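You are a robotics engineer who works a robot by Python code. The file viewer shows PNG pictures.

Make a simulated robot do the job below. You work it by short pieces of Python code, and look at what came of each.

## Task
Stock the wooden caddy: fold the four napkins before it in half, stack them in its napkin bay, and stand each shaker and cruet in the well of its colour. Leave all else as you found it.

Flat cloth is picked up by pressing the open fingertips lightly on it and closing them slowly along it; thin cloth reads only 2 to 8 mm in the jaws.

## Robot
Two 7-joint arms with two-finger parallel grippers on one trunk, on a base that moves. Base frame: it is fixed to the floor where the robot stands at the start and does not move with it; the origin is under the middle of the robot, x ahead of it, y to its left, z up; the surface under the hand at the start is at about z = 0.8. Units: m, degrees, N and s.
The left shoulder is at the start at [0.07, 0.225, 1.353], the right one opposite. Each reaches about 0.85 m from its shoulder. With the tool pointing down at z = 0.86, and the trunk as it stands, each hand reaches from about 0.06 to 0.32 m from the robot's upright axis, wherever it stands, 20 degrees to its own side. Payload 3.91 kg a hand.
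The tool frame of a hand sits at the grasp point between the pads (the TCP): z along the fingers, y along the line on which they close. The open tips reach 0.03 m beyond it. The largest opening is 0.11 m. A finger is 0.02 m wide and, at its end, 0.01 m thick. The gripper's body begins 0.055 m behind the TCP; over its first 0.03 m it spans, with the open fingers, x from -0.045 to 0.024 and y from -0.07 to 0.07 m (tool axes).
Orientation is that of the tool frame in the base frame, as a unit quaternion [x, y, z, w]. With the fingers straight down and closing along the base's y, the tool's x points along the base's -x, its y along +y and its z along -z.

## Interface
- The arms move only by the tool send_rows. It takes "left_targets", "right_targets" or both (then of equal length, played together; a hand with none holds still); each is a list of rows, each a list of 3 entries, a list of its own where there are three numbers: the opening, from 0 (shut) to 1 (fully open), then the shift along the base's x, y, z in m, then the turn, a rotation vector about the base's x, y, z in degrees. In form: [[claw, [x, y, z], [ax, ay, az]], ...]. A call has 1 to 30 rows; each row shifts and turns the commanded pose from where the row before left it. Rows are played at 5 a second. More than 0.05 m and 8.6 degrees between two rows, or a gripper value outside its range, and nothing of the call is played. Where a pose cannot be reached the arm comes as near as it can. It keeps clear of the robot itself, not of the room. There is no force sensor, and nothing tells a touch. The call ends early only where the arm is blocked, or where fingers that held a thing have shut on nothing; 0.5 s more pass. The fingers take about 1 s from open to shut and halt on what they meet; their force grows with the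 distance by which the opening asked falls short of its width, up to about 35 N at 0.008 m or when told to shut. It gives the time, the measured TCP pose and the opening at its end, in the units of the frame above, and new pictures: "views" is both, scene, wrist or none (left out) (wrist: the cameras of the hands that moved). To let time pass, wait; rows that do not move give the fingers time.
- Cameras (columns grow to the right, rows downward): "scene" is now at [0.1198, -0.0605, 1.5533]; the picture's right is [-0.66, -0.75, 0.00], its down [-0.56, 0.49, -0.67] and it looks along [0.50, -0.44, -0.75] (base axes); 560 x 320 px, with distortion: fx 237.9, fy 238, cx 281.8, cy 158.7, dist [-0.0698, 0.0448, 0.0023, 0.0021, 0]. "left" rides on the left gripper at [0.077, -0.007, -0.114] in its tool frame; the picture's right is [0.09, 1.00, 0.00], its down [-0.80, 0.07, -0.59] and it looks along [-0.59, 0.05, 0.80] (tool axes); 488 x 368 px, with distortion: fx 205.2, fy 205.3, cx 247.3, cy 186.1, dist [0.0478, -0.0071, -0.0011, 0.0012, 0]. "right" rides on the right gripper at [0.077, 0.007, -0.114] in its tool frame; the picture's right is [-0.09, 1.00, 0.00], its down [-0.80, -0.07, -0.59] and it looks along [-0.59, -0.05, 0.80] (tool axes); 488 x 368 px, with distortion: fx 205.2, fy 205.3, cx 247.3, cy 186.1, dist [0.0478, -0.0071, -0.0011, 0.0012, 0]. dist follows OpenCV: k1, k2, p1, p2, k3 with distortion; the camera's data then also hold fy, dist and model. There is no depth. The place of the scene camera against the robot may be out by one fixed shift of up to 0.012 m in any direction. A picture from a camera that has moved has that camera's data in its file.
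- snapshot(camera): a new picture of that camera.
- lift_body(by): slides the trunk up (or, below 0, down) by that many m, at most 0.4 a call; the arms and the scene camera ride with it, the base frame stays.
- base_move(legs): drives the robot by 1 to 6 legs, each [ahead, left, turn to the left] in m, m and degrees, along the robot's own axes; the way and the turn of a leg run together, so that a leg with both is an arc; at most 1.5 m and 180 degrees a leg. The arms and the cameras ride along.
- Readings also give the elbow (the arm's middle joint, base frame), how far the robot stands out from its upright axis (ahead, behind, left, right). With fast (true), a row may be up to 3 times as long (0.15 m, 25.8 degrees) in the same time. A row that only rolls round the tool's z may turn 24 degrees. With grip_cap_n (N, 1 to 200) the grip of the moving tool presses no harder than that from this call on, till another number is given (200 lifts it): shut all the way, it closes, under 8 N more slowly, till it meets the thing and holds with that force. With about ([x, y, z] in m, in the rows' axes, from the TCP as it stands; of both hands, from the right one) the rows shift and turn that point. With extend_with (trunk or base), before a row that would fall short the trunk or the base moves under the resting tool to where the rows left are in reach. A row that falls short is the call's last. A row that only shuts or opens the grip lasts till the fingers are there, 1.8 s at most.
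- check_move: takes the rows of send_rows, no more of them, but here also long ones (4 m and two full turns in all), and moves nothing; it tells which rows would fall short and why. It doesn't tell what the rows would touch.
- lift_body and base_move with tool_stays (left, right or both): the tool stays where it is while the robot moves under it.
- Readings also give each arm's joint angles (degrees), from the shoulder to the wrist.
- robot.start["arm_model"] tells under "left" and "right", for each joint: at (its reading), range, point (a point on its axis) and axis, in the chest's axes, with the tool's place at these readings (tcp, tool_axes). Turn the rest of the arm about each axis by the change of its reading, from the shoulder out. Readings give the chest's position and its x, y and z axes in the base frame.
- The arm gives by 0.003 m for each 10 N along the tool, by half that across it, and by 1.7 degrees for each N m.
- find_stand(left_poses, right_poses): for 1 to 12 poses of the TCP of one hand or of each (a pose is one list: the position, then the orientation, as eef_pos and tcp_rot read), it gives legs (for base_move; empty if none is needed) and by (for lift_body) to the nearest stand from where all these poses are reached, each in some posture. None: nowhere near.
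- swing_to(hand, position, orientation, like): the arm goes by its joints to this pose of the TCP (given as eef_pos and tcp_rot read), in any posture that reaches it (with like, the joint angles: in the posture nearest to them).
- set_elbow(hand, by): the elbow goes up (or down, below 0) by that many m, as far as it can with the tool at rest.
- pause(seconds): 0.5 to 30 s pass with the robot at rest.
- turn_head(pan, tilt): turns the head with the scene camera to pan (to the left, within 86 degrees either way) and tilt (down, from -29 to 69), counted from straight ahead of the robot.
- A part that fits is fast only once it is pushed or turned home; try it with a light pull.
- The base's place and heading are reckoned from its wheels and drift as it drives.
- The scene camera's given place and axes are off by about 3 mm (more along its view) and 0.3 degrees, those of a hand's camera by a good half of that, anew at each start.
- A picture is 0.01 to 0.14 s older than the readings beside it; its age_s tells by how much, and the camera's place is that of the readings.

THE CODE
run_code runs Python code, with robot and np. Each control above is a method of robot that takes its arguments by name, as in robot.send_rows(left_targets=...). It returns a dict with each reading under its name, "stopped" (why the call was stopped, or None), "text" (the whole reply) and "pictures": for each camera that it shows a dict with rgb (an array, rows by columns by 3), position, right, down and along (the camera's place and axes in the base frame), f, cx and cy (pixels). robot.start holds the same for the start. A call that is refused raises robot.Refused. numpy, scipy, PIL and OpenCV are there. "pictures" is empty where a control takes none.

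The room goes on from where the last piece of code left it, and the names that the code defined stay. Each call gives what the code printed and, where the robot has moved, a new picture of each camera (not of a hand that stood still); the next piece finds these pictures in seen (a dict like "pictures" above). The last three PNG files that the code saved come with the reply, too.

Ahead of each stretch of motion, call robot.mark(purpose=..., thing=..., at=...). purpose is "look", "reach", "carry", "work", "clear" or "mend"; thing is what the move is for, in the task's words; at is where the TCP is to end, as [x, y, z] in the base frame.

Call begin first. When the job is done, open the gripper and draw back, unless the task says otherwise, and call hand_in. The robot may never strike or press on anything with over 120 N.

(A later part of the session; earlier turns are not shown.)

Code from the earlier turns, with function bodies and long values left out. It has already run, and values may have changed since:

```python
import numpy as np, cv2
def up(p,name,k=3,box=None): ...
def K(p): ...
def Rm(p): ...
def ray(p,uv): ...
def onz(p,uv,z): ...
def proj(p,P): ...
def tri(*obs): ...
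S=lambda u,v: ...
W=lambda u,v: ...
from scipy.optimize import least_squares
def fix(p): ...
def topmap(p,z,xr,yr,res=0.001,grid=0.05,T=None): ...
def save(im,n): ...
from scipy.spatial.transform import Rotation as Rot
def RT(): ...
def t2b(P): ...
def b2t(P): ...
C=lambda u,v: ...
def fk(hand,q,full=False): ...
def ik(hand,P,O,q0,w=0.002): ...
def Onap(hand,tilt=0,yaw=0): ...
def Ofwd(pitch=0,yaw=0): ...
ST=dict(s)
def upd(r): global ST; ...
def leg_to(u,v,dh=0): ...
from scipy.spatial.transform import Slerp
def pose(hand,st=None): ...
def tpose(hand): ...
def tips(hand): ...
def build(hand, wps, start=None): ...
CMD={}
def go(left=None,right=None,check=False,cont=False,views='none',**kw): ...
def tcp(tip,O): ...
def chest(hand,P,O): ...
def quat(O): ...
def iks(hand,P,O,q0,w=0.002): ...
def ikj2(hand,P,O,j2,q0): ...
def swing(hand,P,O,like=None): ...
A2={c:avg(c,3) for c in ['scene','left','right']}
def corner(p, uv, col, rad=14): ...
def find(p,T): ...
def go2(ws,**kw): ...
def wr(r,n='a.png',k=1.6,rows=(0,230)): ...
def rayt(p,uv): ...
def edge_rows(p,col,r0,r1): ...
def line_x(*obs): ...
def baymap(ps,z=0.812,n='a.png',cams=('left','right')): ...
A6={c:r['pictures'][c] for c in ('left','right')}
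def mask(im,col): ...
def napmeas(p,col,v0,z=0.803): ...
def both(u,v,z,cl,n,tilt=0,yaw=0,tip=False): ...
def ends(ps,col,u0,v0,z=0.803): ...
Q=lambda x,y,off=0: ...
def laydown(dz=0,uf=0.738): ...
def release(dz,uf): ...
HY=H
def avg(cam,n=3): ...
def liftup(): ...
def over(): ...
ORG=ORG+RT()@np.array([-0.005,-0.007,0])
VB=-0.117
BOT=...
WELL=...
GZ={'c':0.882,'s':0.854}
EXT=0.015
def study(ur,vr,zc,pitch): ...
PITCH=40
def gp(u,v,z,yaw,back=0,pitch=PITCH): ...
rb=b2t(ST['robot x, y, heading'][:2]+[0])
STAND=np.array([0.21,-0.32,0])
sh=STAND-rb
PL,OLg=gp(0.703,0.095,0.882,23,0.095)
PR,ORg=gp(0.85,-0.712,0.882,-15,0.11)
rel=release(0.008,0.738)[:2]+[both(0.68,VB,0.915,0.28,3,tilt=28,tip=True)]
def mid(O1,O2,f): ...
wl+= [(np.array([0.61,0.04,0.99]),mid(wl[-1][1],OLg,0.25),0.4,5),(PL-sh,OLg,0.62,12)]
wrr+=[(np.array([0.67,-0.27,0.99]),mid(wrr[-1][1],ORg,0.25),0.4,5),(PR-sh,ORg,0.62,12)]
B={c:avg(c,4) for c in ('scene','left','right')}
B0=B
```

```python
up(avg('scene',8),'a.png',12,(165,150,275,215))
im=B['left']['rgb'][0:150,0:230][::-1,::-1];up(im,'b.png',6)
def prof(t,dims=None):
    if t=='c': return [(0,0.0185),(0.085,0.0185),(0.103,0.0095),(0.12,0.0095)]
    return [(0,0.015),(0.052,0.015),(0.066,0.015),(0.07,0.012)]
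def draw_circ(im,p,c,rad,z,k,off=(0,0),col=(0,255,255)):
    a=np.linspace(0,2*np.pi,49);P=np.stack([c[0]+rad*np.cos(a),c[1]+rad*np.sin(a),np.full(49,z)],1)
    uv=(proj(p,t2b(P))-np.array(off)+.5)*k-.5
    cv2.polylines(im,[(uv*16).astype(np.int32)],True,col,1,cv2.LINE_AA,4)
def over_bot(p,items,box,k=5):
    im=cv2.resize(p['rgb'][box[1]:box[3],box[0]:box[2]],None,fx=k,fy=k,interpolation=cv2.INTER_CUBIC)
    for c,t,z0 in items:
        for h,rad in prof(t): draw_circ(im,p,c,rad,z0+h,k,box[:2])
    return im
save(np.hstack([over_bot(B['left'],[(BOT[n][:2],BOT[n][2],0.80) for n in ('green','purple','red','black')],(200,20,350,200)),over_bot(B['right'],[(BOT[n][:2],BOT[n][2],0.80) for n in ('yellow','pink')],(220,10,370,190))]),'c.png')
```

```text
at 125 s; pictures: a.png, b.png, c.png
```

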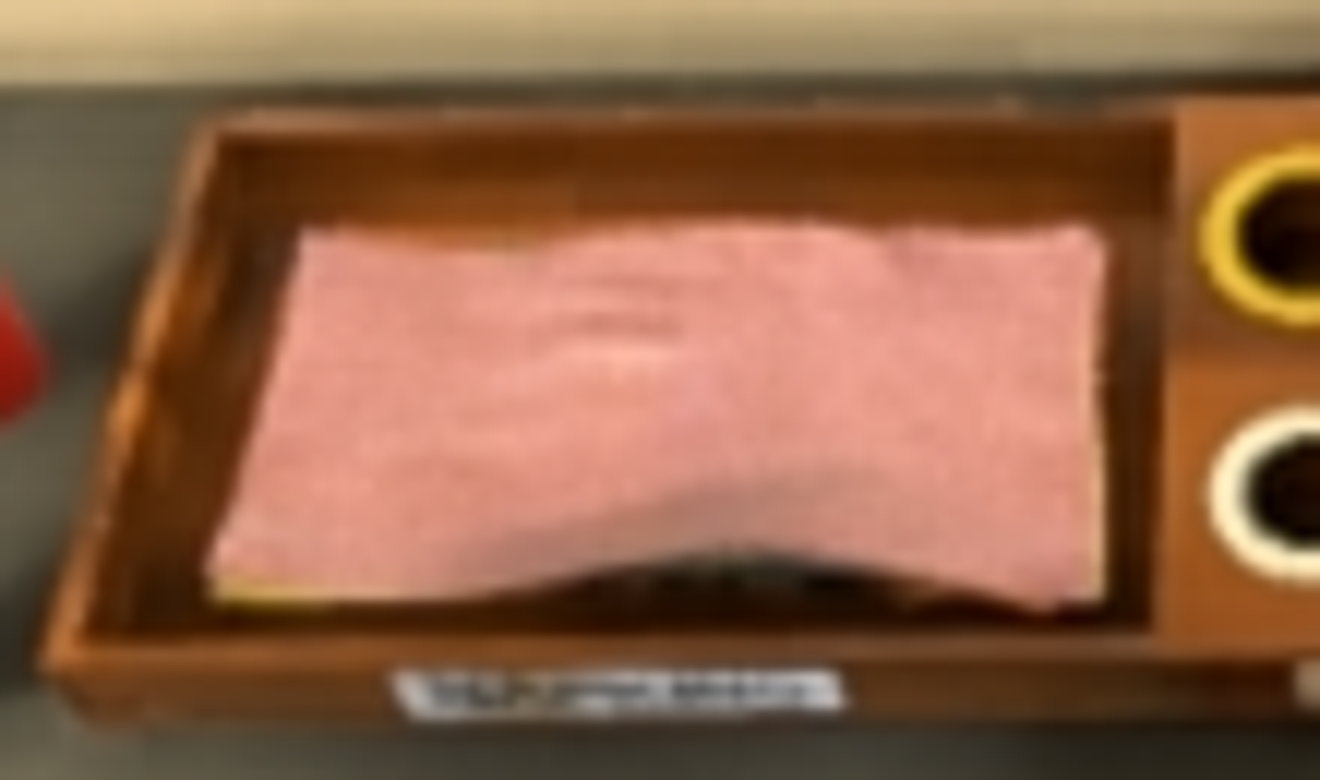

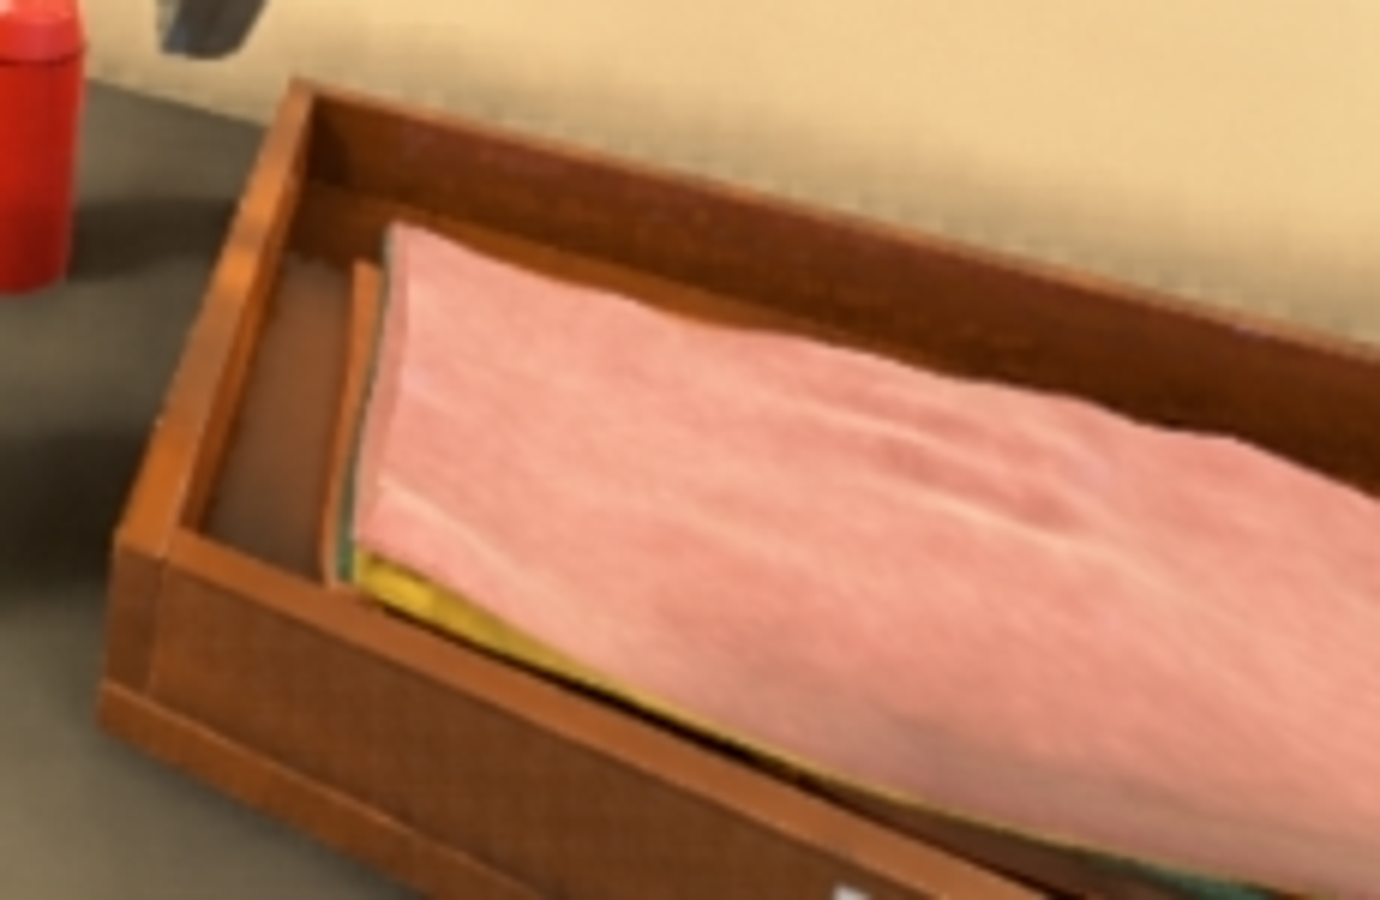

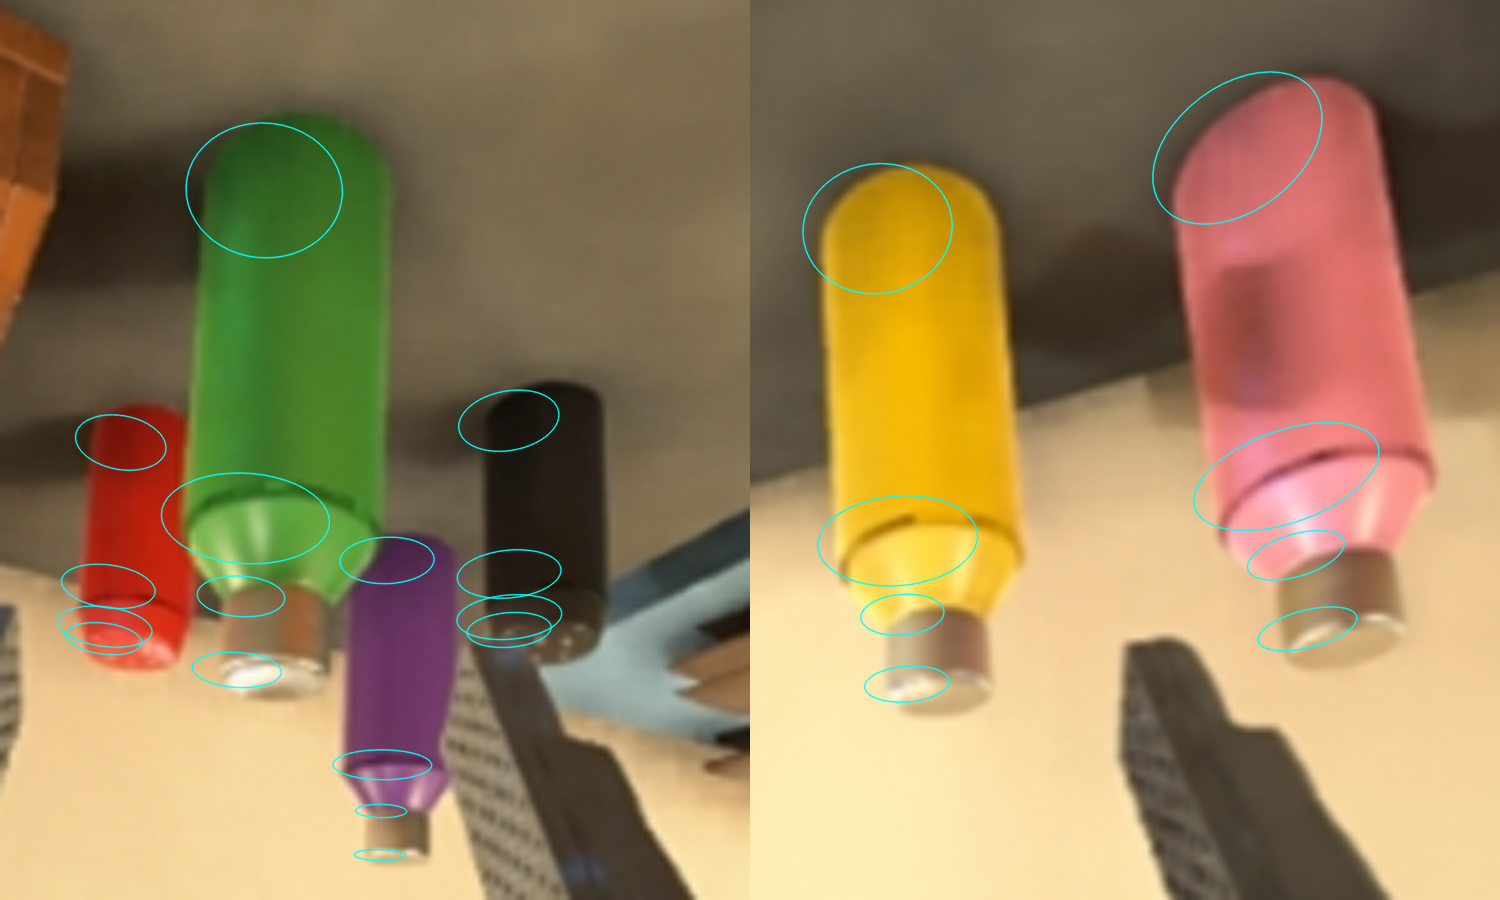

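```python
from scipy.ndimage import map_coordinates
def samp(img,uv): return np.stack([map_coordinates(img[...,i].astype(float),[uv[...,1],uv[...,0]],order=1,mode='nearest') for i in range(3)],-1)
def silh(p,c,rad,z0,z1,front=True,n=14):
    # silhouette points (table frame) and outward directions of an upright cylinder
    o=b2t(p['position']);d=np.array(c[:2])-o[:2];L=np.linalg.norm(d);a0=np.arctan2(-d[1],-d[0]);da=np.arccos(rad/L)
    P=[];N=[]
    for sg in (1,-1):
        a=a0+sg*da;nn=np.array([np.cos(a),np.sin(a),0])
        for z in np.linspace(z0+0.004,z1,n): P.append([c[0]+rad*nn[0],c[1]+rad*nn[1],z]);N.append(nn)
    if front:
        for a in a0+np.linspace(-1.1,1.1,n):
            nn=np.array([np.cos(a),np.sin(a),0]);P.append([c[0]+rad*nn[0],c[1]+rad*nn[1],z0]);N.append(nn)
    return np.array(P),np.array(N)
def edge_fit(p,model,x0,rngs=(8,4,2.5,2),prior=None,gam=1.0):
    x=np.array(x0,float);img=(p['rgb']/255.)**gam*255
    for R in rngs:
        P,N=model(x);uv=proj(p,t2b(P));T=np.cross(N,[0,0,1.]);
        n=proj(p,t2b(P+0.0005*N))-uv
        # image normal from neighbouring points
        tg=np.gradient(uv,axis=0);brk=np.linalg.norm(np.diff(uv,axis=0),axis=1);med=np.median(brk)
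        for i in np.where(brk>3*med+3)[0]:
            tg[i]=uv[i]-uv[i-1];tg[i+1]=uv[min(i+2,len(uv)-1)]-uv[i+1]
        nn=np.stack([tg[:,1],-tg[:,0]],1);nn/=np.linalg.norm(nn,axis=1)[:,None]+1e-9
        ss=np.arange(-R,R+.01,0.2);pts=uv[:,None]+ss[None,:,None]*nn[:,None]
        g=np.linalg.norm(samp(img,pts+0.7*nn[:,None])-samp(img,pts-0.7*nn[:,None]),axis=2)
        i=g.argmax(1);w=np.clip(g-0.6*g.max(1)[:,None],0,None)*(np.abs(ss[None]-ss[i][:,None])<1.5);sb=(w*ss).sum(1)/(w.sum(1)+1e-9)
        tgt=uv+sb[:,None]*nn;wt=np.clip(g.max(1)/25,0,1)
        def f(y):
            e=((proj(p,t2b(model(y)[0]))-tgt)*nn).sum(1)*wt
            return e if prior is None else np.concatenate([e,prior(y)])
        r=least_squares(f,x,loss='soft_l1',f_scale=0.3,x_scale=0.001);x=r.x
    return x,float(np.median(np.abs(r.fun)))
def fitbot(p,c0,t,rad=None,z0=0.80):
    h=0.075 if t=='c' else 0.045;r0=rad or (0.021 if t=='c' else 0.0175)
    return edge_fit(p,lambda x:silh(p,x[:2],x[2],z0,z0+h),[c0[0],c0[1],r0],prior=None if rad is None else (lambda y:[(y[2]-rad)*1e4]))
for n,h in (('green','left'),('black','left'),('yellow','right'),('pink','right')):
    print(n,fitbot(B[h],np.array(BOT[n][:2])+[-0.003,0.007],BOT[n][2]))
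def ring(c,rad,z,n=36):
    a=np.linspace(0,2*np.pi,n,endpoint=False);N=np.stack([np.cos(a),np.sin(a),0*a],1);return np.array([c[0],c[1],z])+rad*N,N
def fitwell(p,c0,ri,ro,z=0.839,rngs=(2,1.5,1.2)):
    def m(x):
        a,b=ring(x[:2],x[2],z),ring(x[:2],x[3],z);return np.vstack([a[0],b[0]]),np.vstack([a[1],b[1]])
    return edge_fit(p,m,[c0[0],c0[1],ri,ro],rngs=rngs)
sv=ORG.copy();ORG=np.zeros(3)
print('A7 right map');save(topmap(A6['right'],0.839,(0.69,0.89),(-0.4,-0.22),res=0.00025,grid=0.01,T=t2b),'a.png')
print('HY',[fitwell(HY['left'],c,ri,ro) for c,ri,ro in (((0.748,-0.374),0.019,0.027),((0.748,-0.445),0.019,0.027),((0.836,-0.374),0.024,0.031))])
save(np.hstack([topmap(HY[c],0.839,(0.69,0.89),(-0.56,-0.26),res=0.0004,grid=0.05,T=t2b) for c in ('left','right')]),'b.png')
ORG=sv
# stack arch
def lower_edge(p,z):
    im=topmap(p,z,(0.69,0.80),(-0.24,0.0),res=0.0005,grid=0,T=t2b);m=mask(im,'pink')&(im[...,2]>85);o=[]
    for v in (-0.03,-0.07,-0.1,-0.12,-0.14,-0.16):
        rr=np.where(m[:,int(-v/0.0005)])[0];o.append(0.80-rr.max()*0.0005 if len(rr) else np.nan)
    return np.array(o)
for z in (0.82,0.83,0.84,0.85): print(z,lower_edge(B['left'],z),lower_edge(B['scene'],z))
```

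```text
green (array([0.7002, 0.1024, 0.022 ]), 0.15128674243670576)
black (array([0.7325, 0.2087, 0.0174]), 0.06337117672360525)
yellow (array([ 0.8573, -0.7061,  0.0223]), 0.08767536772166351)
pink (array([ 0.8711, -0.62  ,  0.0223]), 0.05824838513305172)
A7 right map
HY [(array([ 0.7478, -0.375 ,  0.0229,  0.0244]), 0.5810014764270195), (array([ 0.744 , -0.4457,  0.0186,  0.0265]), 0.17875596205986266), (array([ 0.8321, -0.3741,  0.0227,  0.0306]), 0.21732270963518796)]
0.82 [0.7265 0.729  0.737  0.743  0.78      nan] [0.7175 0.7195 0.727  0.7305 0.7325 0.73  ]
0.83 [0.715  0.7185 0.7265 0.737  0.785     nan] [0.7135 0.7135 0.7205 0.724  0.727  0.725 ]
0.84 [0.704  0.708  0.717  0.742  0.7905    nan] [0.7095 0.707  0.714  0.718  0.7215 0.7205]
0.85 [0.6925 0.6975 0.7055 0.747  0.7955    nan] [0.7045 0.701  0.7075 0.712  0.7155 0.715 ]
at 125 s; pictures: a.png, b.png
```

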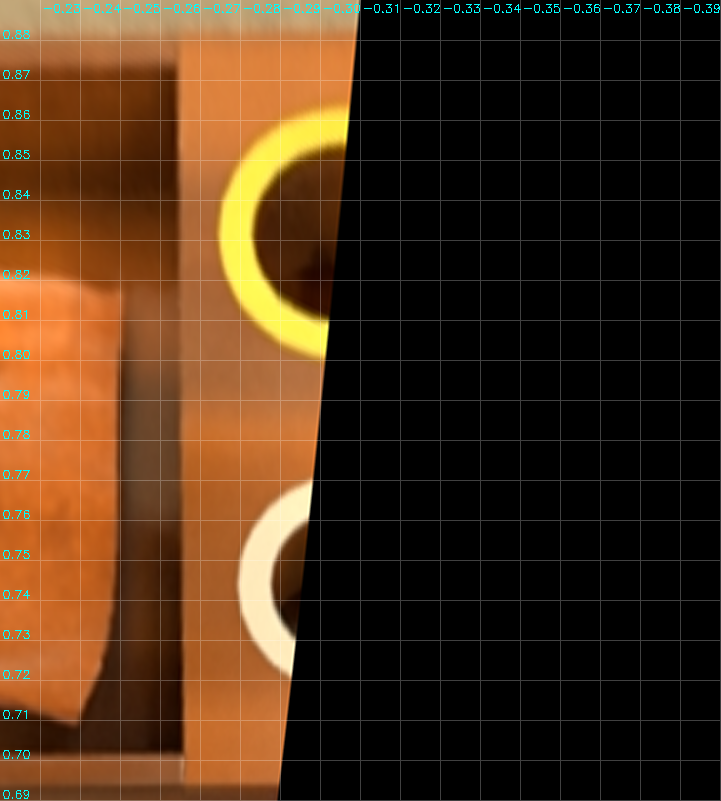

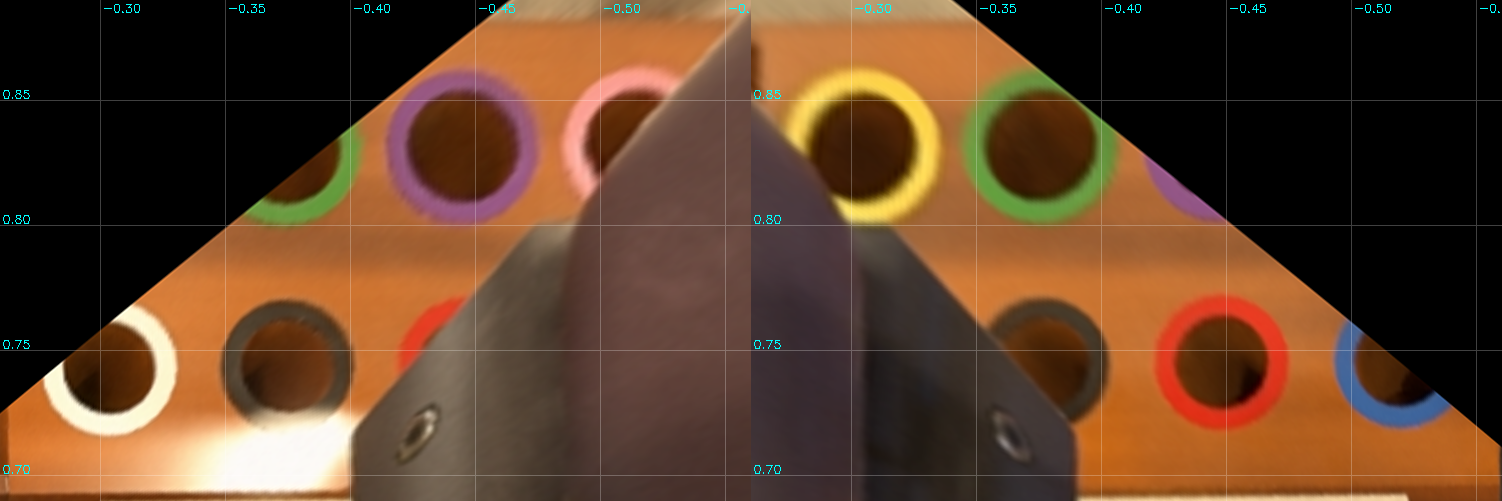

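```python
Op=Ofwd(25,0)
robot.mark(purpose='work',thing='folds of the stacked napkins',at=t2b(tcp([0.735,-0.133,0.826],Op)).tolist())
w=[(tcp([0.70,-0.08,0.92],Ofwd(30,6)),Ofwd(30,6),0.35,5),(tcp([0.733,-0.133,0.88],Op),Op,0.28,4)]
go(left=w+[(tcp([0.735,-0.133,0.826],Op),Op,0.28,4)],check=True)
r=go(left=w,views='wrist');S1=avg('left',3);up(S1['rgb'][0:220][::-1,::-1],'a.png',3)
```

```text
every row is in reach
left tcp [ 0.7206 -0.1327  0.9067] err mm [ 0.2  0.3 -0.5] ang 0.3 w 0.0304 [-2.3, 2.2, -9.2, 100.2, 7.9, -72.5, 1.5]
at 127 s; pictures: scene, left, a.png
```

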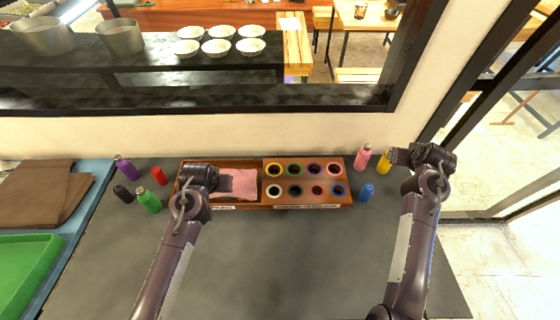

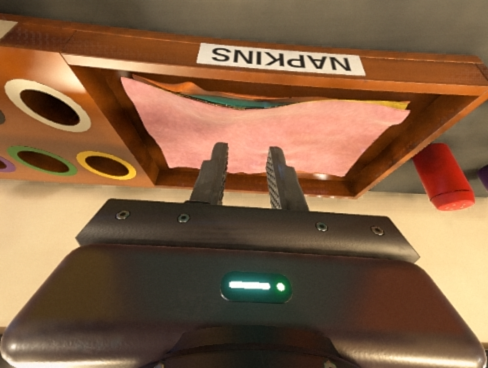

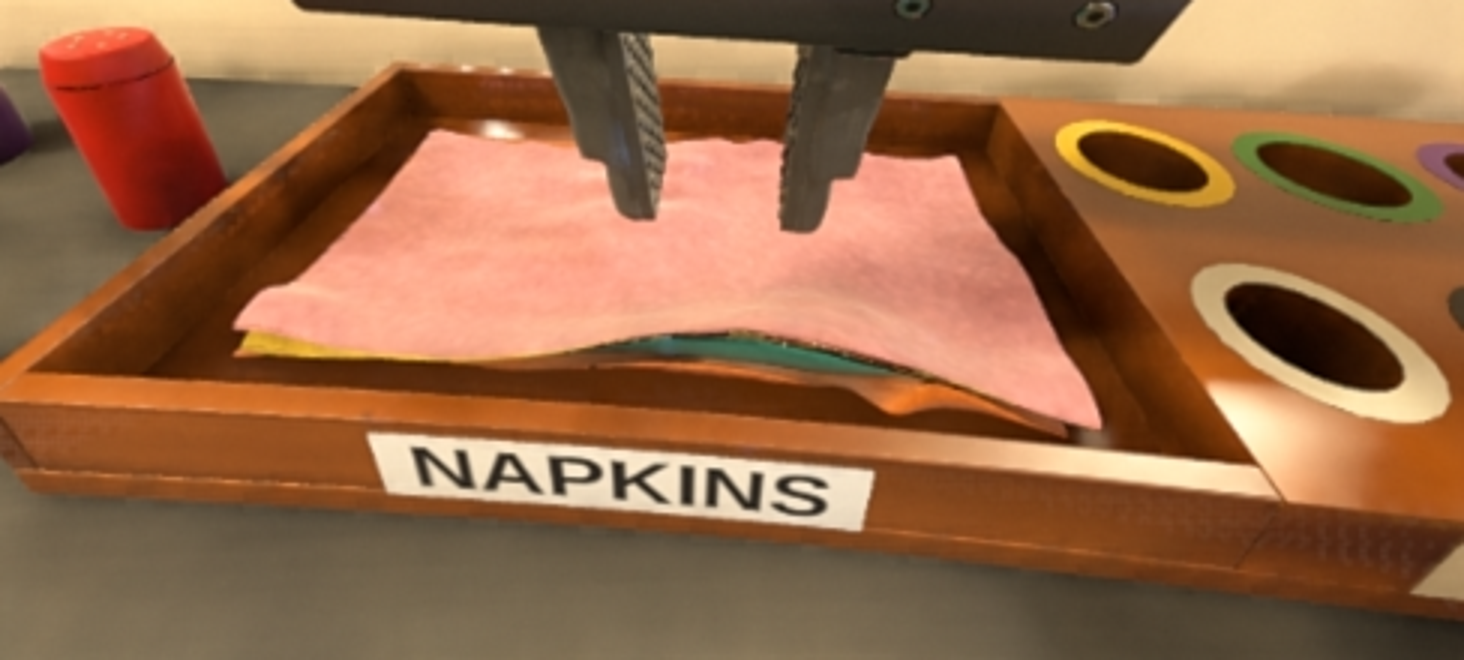

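```python
r=go(left=[(tcp([0.734,-0.143,0.858],Op),Op,0.28,2),(tcp([0.733,-0.143,0.826],Op),Op,0.28,5)],cont=True,views='wrist')
S2=r['pictures']['left'];up(S2['rgb'][0:220][::-1,::-1],'a.png',3)
```

```text
left tcp [ 0.7201 -0.1422  0.8531] err mm [-0.2  0.8 -0.1] ang 0.3 w 0.0304 [-2.2, 1.5, -10.3, 91.4, 7.9, -63.9, 2.5]
at 129 s; pictures: scene, left, a.png
```

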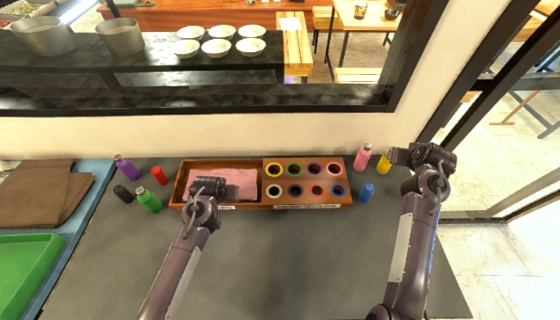

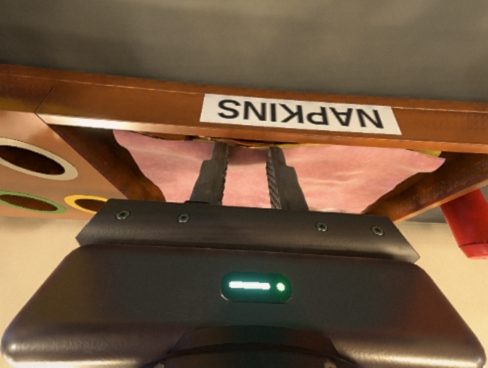

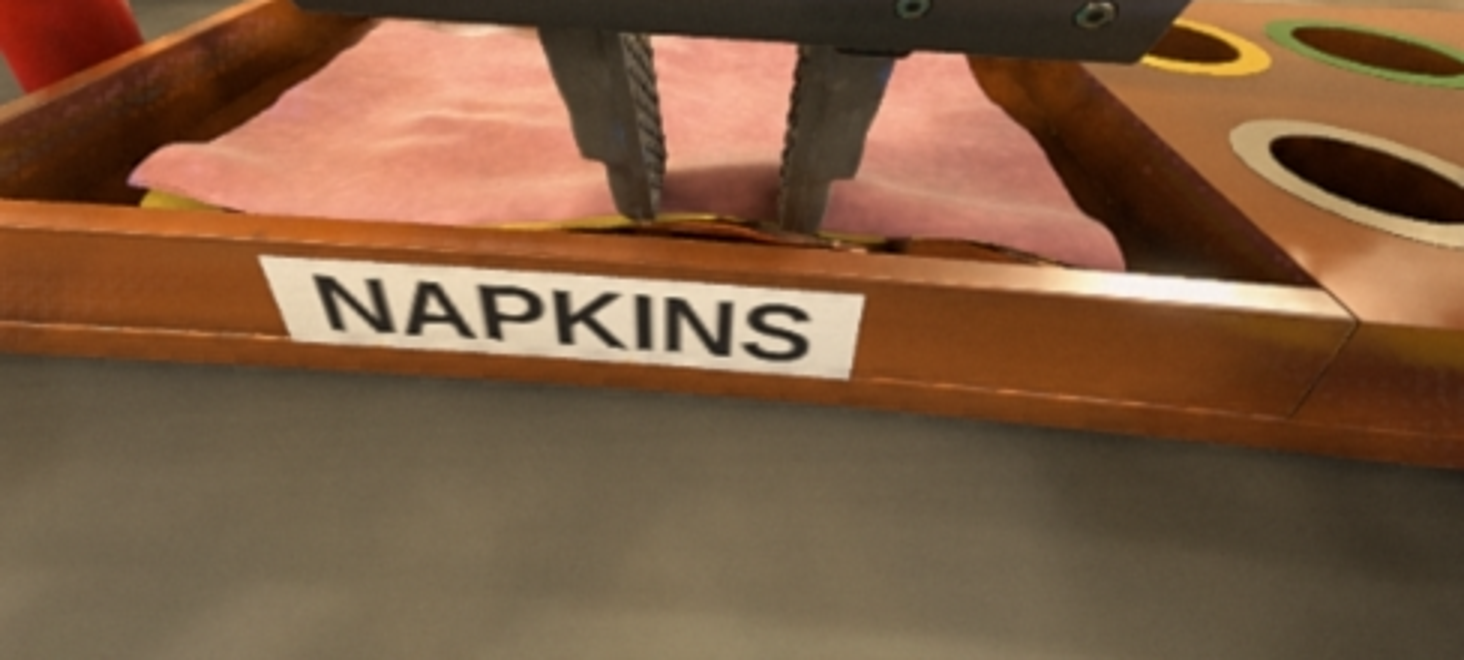

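```python
go(left=[(tcp([0.733,-0.143,0.821],Op),Op,0.28,2)],cont=True)
robot.mark(purpose='clear',thing='stacked napkins',at=t2b(tcp([0.725,-0.13,0.885],Op)).tolist())
r=go(left=[(tcp([0.732,-0.143,0.85],Op),Op,0.28,2),(tcp([0.725,-0.13,0.885],Op),Op,0.32,2)],cont=True,views='wrist')
S3=avg('left',3);up(S3['rgb'][0:220][::-1,::-1],'a.png',3)
```

```text
left tcp [ 0.7195 -0.1429  0.8477] err mm [-0.8  0.1 -0.5] ang 0.3 w 0.0304 [-2.2, 1.4, -10.4, 90.6, 7.9, -63.1, 2.6]
left tcp [ 0.7123 -0.1293  0.912 ] err mm [-0.   0.7 -0.2] ang 0.3 w 0.0355 [-3.9, 2.4, -8.8, 102.6, 7.6, -73.3, 1.4]
at 132 s; pictures: scene, left, a.png
```

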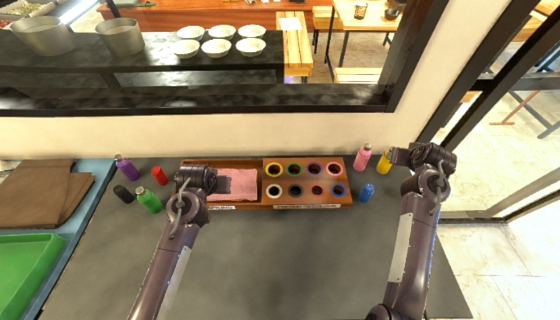

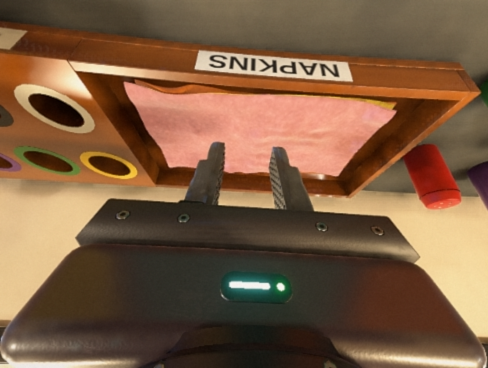

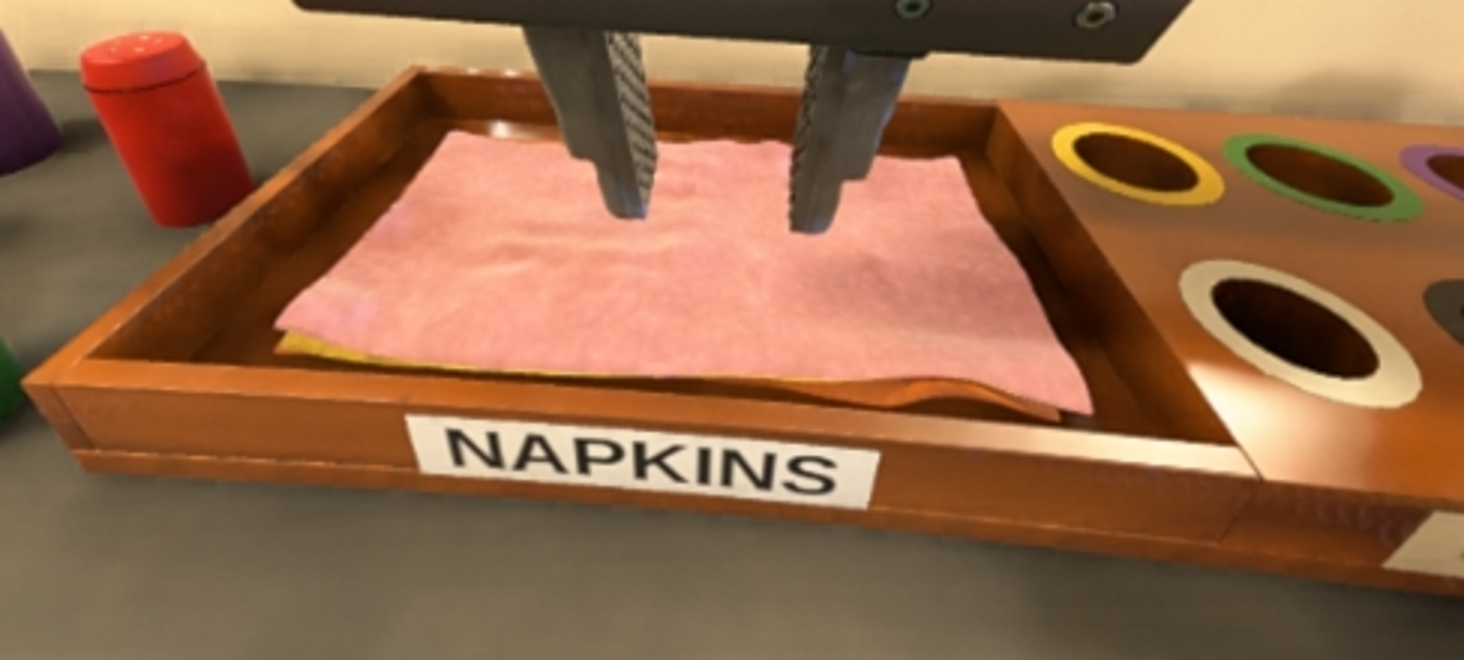

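```python
def ringfit_multi(ps,c0,ri,ro):
    out=[]
    for z in (0.836,0.838,0.840): out.append([fitwell(p,c0,ri,ro,z,rngs=(3,2,1.5,1.2))[0] for p in ps]);print(z,*out[-1])
ringfit_multi([S1,S2,S3],(0.744,-0.298),0.0186,0.0265)
ringfit_multi([S1,S3],(0.832,-0.297),0.0227,0.0306)
sc=avg('scene',6)
for n,(u,v) in WELL.items():
    ri=0.0227 if u>0.8 else 0.0186
    print(n,fitwell(sc,(u-0.005,v+0.004),ri,ri+0.008,0.838,rngs=(1.2,1,1))[0])
GZ={'c':0.870,'s':0.850}
BP={'green':(0.7002,0.1024),'black':(0.7325,0.2087),'yellow':(0.8573,-0.7061),'pink':(0.8711,-0.62),'purple':(0.826,0.226),'red':(0.809,0.107),'blue':(0.735,-0.603),'white':(0.721,-0.762)}
YAW={'green':23,'purple':27,'red':19,'black':28,'yellow':-15,'pink':-8,'blue':-8,'white':-25}
def G_(n,back=0,dz=0): return gp(*BP[n],GZ[BOT[n][2]]+dz,YAW[n],back)
robot.mark(purpose='reach',thing='green cruet',at=t2b(G_('green')[0]).tolist())
P,O=G_('green',0.085)
go(left=[(np.array([0.645,-0.01,0.945]),Ofwd(35,14),0.55,4),(P,O,0.68,4)],cont=True)
p=avg('left',3);print(fitbot(p,BP['green'],'c'),fitbot(p,BP['green'],'c',z0=0.801),fitbot(B0['left'],BP['green'],'c',z0=0.801));PG=p
```

```text
0.836 [ 0.7459 -0.2998  0.0229  0.0234] [ 0.7473 -0.3006  0.0223  0.0245] [ 0.746  -0.2994  0.0228  0.0234]
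0.838 [ 0.7445 -0.3025  0.0188  0.0271] [ 0.7446 -0.3023  0.0186  0.0267] [ 0.7444 -0.3023  0.0187  0.027 ]
0.84 [ 0.7424 -0.3002  0.0185  0.0267] [ 0.7412 -0.2987  0.0182  0.0262] [ 0.7423 -0.3     0.0184  0.0266]
0.836 [ 0.8357 -0.3036  0.0229  0.0315] [ 0.8354 -0.3032  0.0228  0.0314]
0.838 [ 0.8324 -0.3013  0.0225  0.031 ] [ 0.8321 -0.3009  0.0225  0.031 ]
0.84 [ 0.8291 -0.299   0.0222  0.0306] [ 0.8289 -0.2987  0.0222  0.0305]
yellow [ 0.8275 -0.2992  0.0217  0.0315]
green [ 0.8285 -0.3706  0.0221  0.0225]
purple [ 0.8296 -0.4426  0.0221  0.0224]
pink [ 0.8284 -0.5128  0.0216  0.0267]
white [ 0.7396 -0.3005  0.0178  0.0273]
black [ 0.7376 -0.3694  0.0205  0.0229]
red [ 0.7417 -0.4442  0.0178  0.018 ]
blue [ 0.7428 -0.516   0.0177  0.0269]
left tcp [0.6407 0.0787 0.9461] err mm [-0.3  1.4 -0.5] ang 0.2 w 0.0744 [-18.1, -6.2, 25.2, 117.0, -6.8, -57.7, 4.9]
(array([0.7001, 0.102 , 0.022 ]), 0.18792233742508638) (array([0.6991, 0.1016, 0.0219]), 0.20129718388303525) (array([0.6993, 0.1019, 0.0219]), 0.14159048817548855)
at 134 s; pictures: scene, left
```

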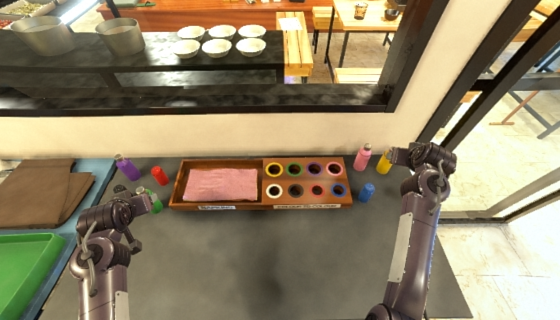

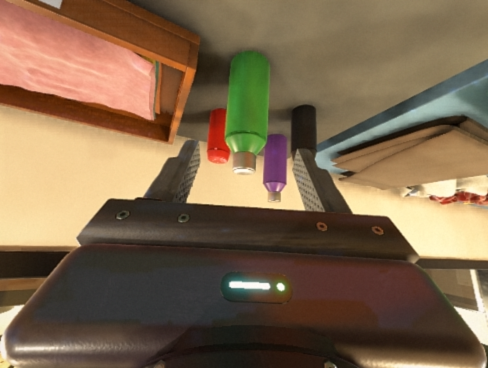

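```python
ZD=0.838
for i,(a,b) in enumerate(zip(('yellow','green','purple','pink'),('white','black','red','blue'))):
    WELL[a]=(0.8323+0.0009*i,-0.3011-0.0712*i);WELL[b]=(0.7445+0.0009*i,-0.3024-0.0712*i)
BP['green']=(0.7001,0.1021)
def grasp(n):
    h=BOT[n][3];P,O=G_(n);P1,_=G_(n,0.02)
    go(**{h:[(P1,O,None,3),(P,O,None,2)]})
    r=go(**{h:[(P,O,0.0,1)]},cont=True,grip_cap_n=18)
    p=avg(h,3);return p
p=grasp('green');print(fitbot(p,BP['green'],'c'),ST['left_width']);PG=p
up(p['rgb'][0:230,120:380][::-1,::-1],'a.png',4)
```

```text
left tcp [0.6916 0.0979 0.881 ] err mm [ 0.4 -0.4 -0.5] ang 0.3 w 0.0744 [-9.0, -1.0, 23.2, 97.8, -2.8, -49.0, 4.0]
left tcp [0.6907 0.0981 0.8819] err mm [-0.5 -0.2  0.4] ang 0.4 w 0.043 [-9.1, -1.1, 23.4, 98.0, -3.1, -49.2, 4.1]
(array([0.7004, 0.1016, 0.022 ]), 0.26855436085156953) 0.043
at 137 s; pictures: scene, left, a.png
```

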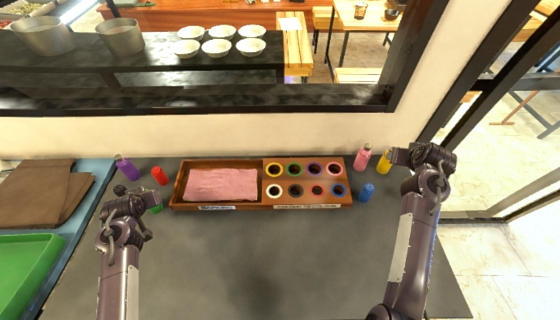

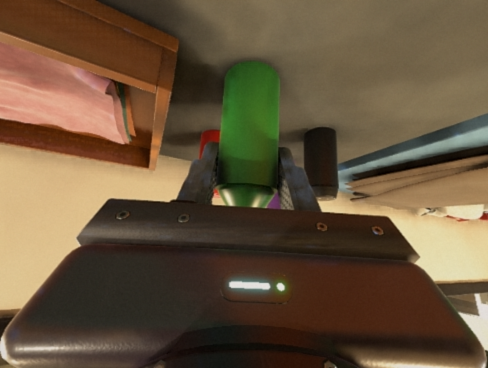

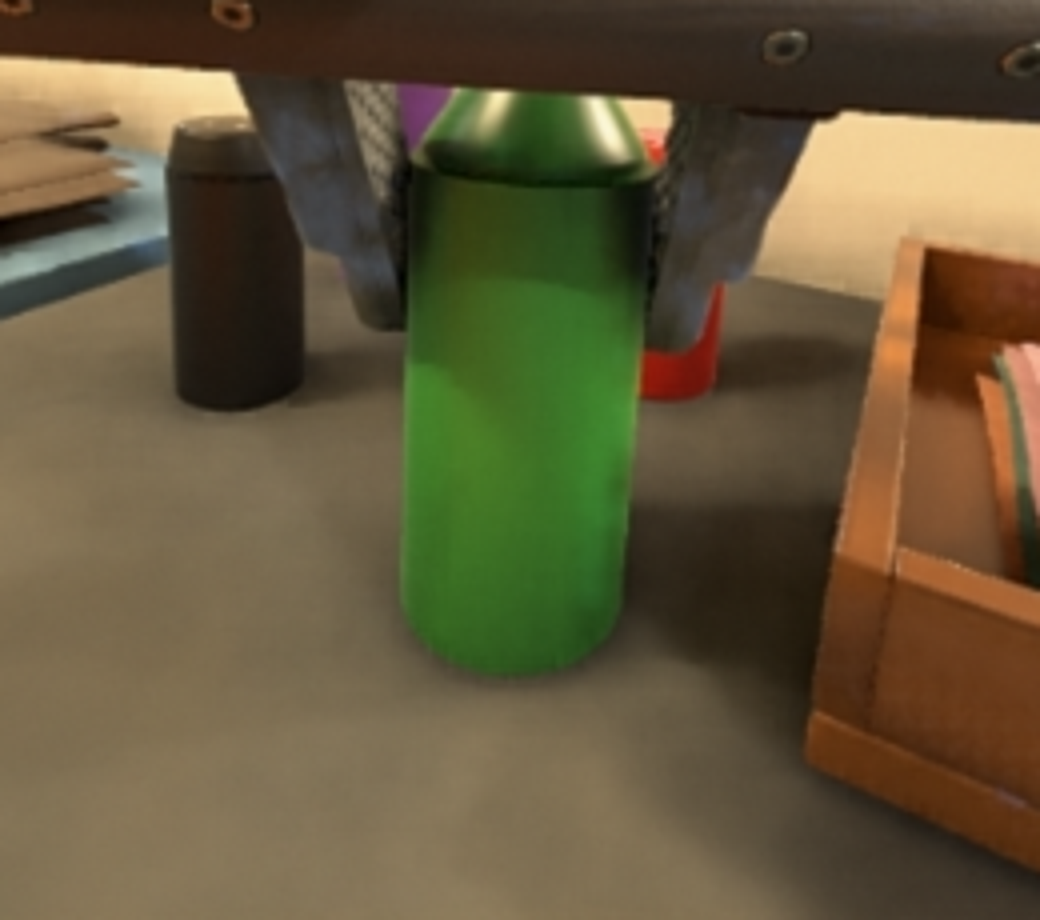

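```python
HOLD={}
def note_hold(n,c):
    h=BOT[n][3];P,O=tpose(h);HOLD[n]=(O.T@(np.array([c[0],c[1],0.80])-P),O.T@np.array([0,0,1.]))
    print('in tool',HOLD[n])
def place_pose(n,u,v,zb,yaw):
    b,ax=HOLD[n];O=Ofwd(PITCH,yaw);a=O@ax
    rv=np.cross(a,[0,0,1.]);O=Rot.from_rotvec(rv).as_matrix()@O
    return np.array([u,v,zb])-O@b,O
note_hold('green',(0.7004,0.1016))
WY={'green':-10,'purple':-10,'yellow':6,'pink':0,'red':-12,'black':-10,'blue':0,'white':10}
n='green';wu,wv=WELL[n]
w=[(*place_pose(n,0.7004,0.1016,0.825,23),0,2),(*place_pose(n,0.70,0.08,0.87,21),0,2),(*place_pose(n,0.715,0.0,0.885,15),0,3),(*place_pose(n,wu-0.02,wv+0.06,0.88,-6),0,9),(*place_pose(n,wu,wv+0.005,0.862,WY[n]),0,3),(*place_pose(n,wu,wv,ZD+0.008,WY[n]),0,2)]
go(left=w+[(*place_pose(n,wu,wv,0.808,WY[n]),0,2),(*place_pose(n,*WELL['purple'],0.85,WY['purple']),0,3),(*place_pose(n,*WELL['purple'],0.805,WY['purple']),0,2)],check=True)
```

```text
in tool (array([ 0.0445, -0.0006,  0.0695]), array([-0.6397, -0.0004, -0.7686]))
every row is in reach
at 137 s; pictures: scene
```

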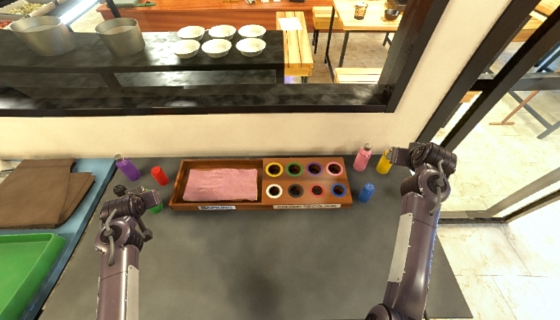

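```python
robot.mark(purpose='carry',thing='green cruet',at=t2b(place_pose(n,wu,wv,0.808,WY[n])[0]).tolist())
go(left=w,cont=True)
RAD={'c':0.022,'s':0.0175};RING={'c':(0.0227,0.031),'s':(0.0187,0.027)}
def foot(n):
    P,O=tpose(BOT[n][3]);b,ax=HOLD[n];return P+O@b,O@ax
def arc_model(p,x,radii,z,half=1.75,n=26):
    o=b2t(p['position']);a0=np.arctan2(o[1]-x[1],o[0]-x[0]);P=[];N=[]
    for rad,hf in zip(radii,half):
        a=a0+np.linspace(-hf,hf,n);nn=np.stack([np.cos(a),np.sin(a),0*a],1);P.append(np.array([x[0],x[1],z])+rad*nn);N.append(nn)
    return np.vstack(P),np.vstack(N)
def align(n,name='a.png'):
    h=BOT[n][3];t=BOT[n][2];p=avg(h,4);f,ax=foot(n);ri,ro=RING[t]
    def bm(x):
        P,N=silh(p,x[:2],x[2],f[2],f[2]+(0.055 if t=='c' else 0.035));dz=P[:,2]-f[2]
        P[:,0]+=dz*(ax[0]/ax[2]);P[:,1]+=dz*x[3]*10;return P,N
    xb,eb=edge_fit(p,bm,[f[0],f[1],RAD[t],0],rngs=(3,2,1.5))
    xw,ew=edge_fit(p,lambda x:arc_model(p,x,x[2:4],ZD,(1.25,1.9)),[*WELL[n],ri,ro],rngs=(4,3,2,1.5),prior=lambda y:[(y[2]-ri)*3e3,(y[3]-ro)*3e3])
    print('foot model',f,'axis',ax,'\nfoot fit',xb,round(eb,2),'\nwell fit',xw,round(ew,2),'\nwell-foot mm',((xw[:2]-xb[:2])*1000).round(2))
    c=proj(p,t2b(f))[0].astype(int);box=(max(c[0]-90,0),max(c[1]-65,0),c[0]+90,c[1]+85);k=5
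    im=cv2.resize(p['rgb'][box[1]:box[3],box[0]:box[2]],None,fx=k,fy=k,interpolation=cv2.INTER_CUBIC);raw=im.copy()
    draw_circ(im,p,xb,xb[2],f[2],k,box[:2]);draw_circ(im,p,xw,xw[2],ZD,k,box[:2],(255,255,255));draw_circ(im,p,xw,xw[3],ZD,k,box[:2],(255,255,255))
    save(np.hstack([raw[::-1,::-1],im[::-1,::-1]]),name)
    return xb,xw,p
xb,xw,p=align('green')
```

```text
left tcp [ 0.8227 -0.3705  0.9274] err mm [-0.5 -0.6 -0.5] ang 0.3 w 0.043 [23.8, -7.4, -39.7, 67.4, 18.6, -54.3, 14.1]
foot model [ 0.8327 -0.3729  0.8455] axis [0.0002 0.0002 1.    ] 
foot fit [ 0.8325 -0.3727  0.0215 -0.0001] 0.18 
well fit [ 0.8334 -0.3736  0.0228  0.031 ] 0.09 
well-foot mm [ 0.9  -0.89]
at 142 s; pictures: scene, left, a.png
```

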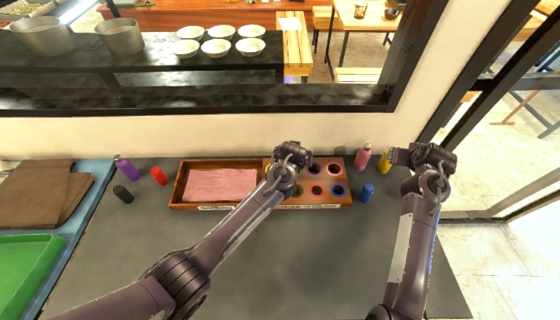

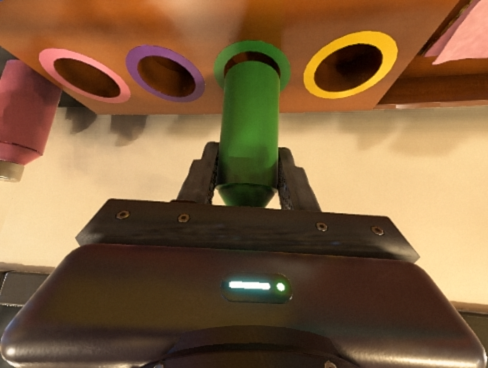

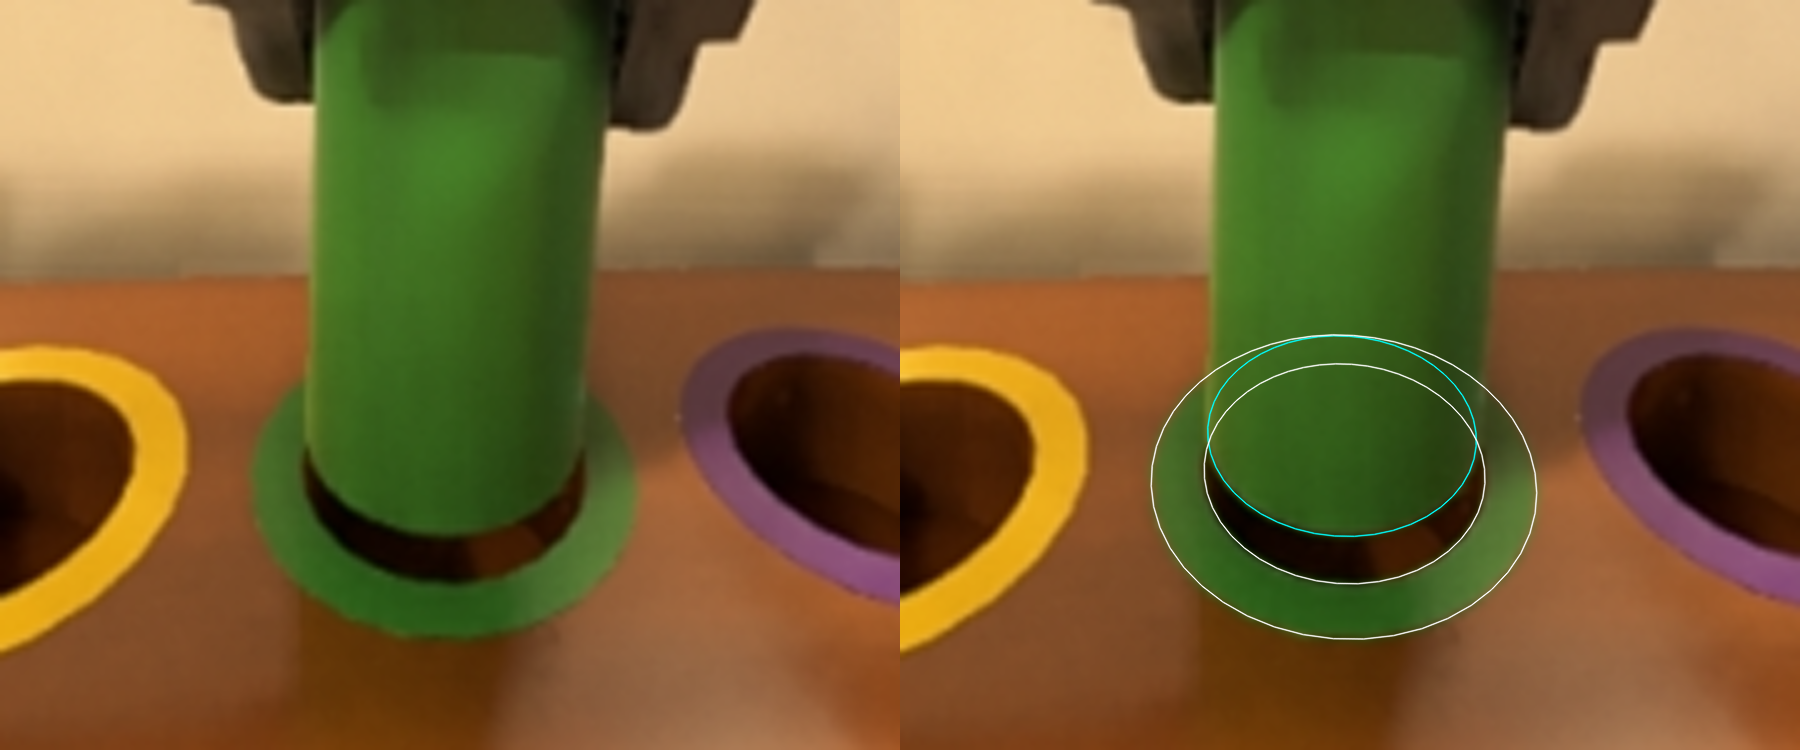

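```python
def nudge(h,steps,views='none',**kw):
    # steps: (shift in table axes, claw, rows), from the commanded pose
    P,O=CMD[h];P=b2t(P);O=RT().T@O;w=[]
    for d,cl,k in steps: P=P+np.array(d);w.append((P,O,cl,k))
    go(**{h:w},cont=True,views=views,**kw)
    return (tpose(h)[0]-P)*1000
e=nudge('left',[([0.0006,-0.0009,-0.003],0,1),([0,0,-0.009],0,3)]);print(foot('green'))
```

```text
left tcp [ 0.8234 -0.3713  0.9157] err mm [-0.4 -0.5 -0.2] ang 0.3 w 0.043 [23.8, -7.9, -39.5, 65.1, 18.2, -52.3, 14.5]
(array([ 0.8334, -0.3737,  0.8338]), array([0.0002, 0.0002, 1.    ]))
at 144 s; pictures: scene, left
```

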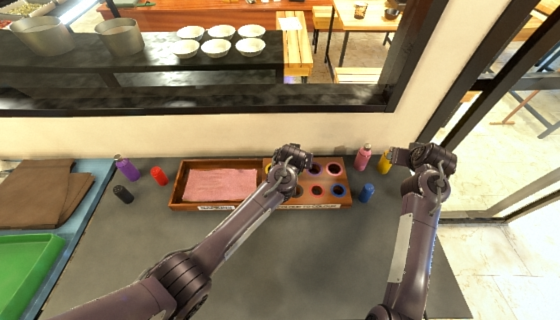

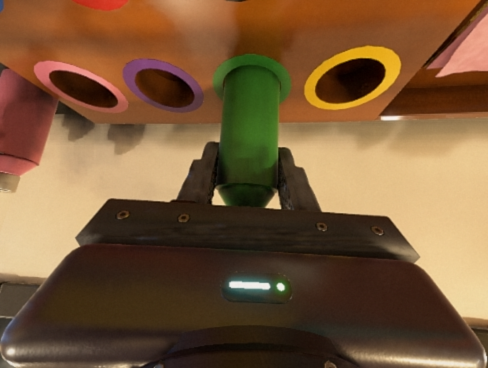

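```python
e=nudge('left',[([0,0,-0.021],0,3),([0,0,-0.006],0,2)]);print(foot('green'))
```

```text
left tcp [ 0.823  -0.3722  0.894 ] err mm [-0.8 -1.4  5.1] ang 0.5 w 0.043 [25.3, -7.2, -41.9, 60.3, 15.7, -49.0, 19.8]
(array([ 0.8335, -0.3744,  0.8122]), array([-0.006 , -0.0023,  1.    ]))
at 145 s; pictures: scene, left
```

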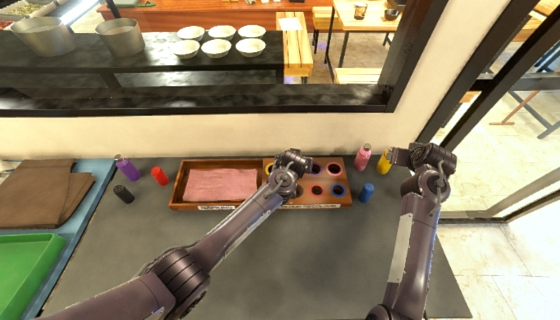

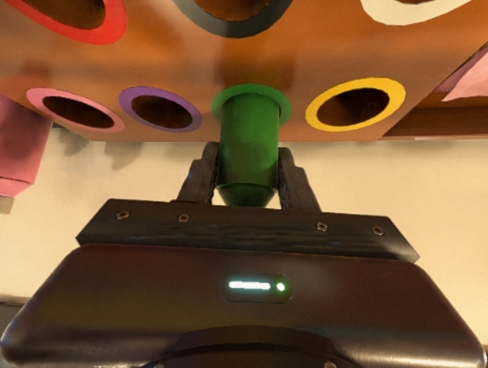

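```python
def wellview(p,n,k=7,zs=(0.808,0.813)):
    c=proj(p,t2b([*WELL[n],0.835]))[0].astype(int);box=(max(c[0]-55,0),max(c[1]-45,0),c[0]+55,c[1]+45)
    raw=(np.clip(p['rgb'][box[1]:box[3],box[0]:box[2]]/255.*2.5,0,1)**0.7*255).astype(np.uint8)
    raw=cv2.resize(raw,None,fx=k,fy=k,interpolation=cv2.INTER_CUBIC);im=raw.copy()
    rad=0.023 if WELL[n][0]>0.8 else 0.0187
    for z,col in zip(zs+(ZD,),((0,255,255),(0,255,0),(255,255,255))): draw_circ(im,p,WELL[n],rad,z,k,box[:2],col)
    return np.hstack([raw[::-1,::-1],im[::-1,::-1]])
save(wellview(p,'yellow'),'a.png')
q=avg('left',4);save(wellview(q,'black'),'b.png')
sc=avg('scene',6);up(sc,'c.png',10,(255,140,355,215))
```

```text
at 145 s; pictures: a.png, b.png, c.png
```

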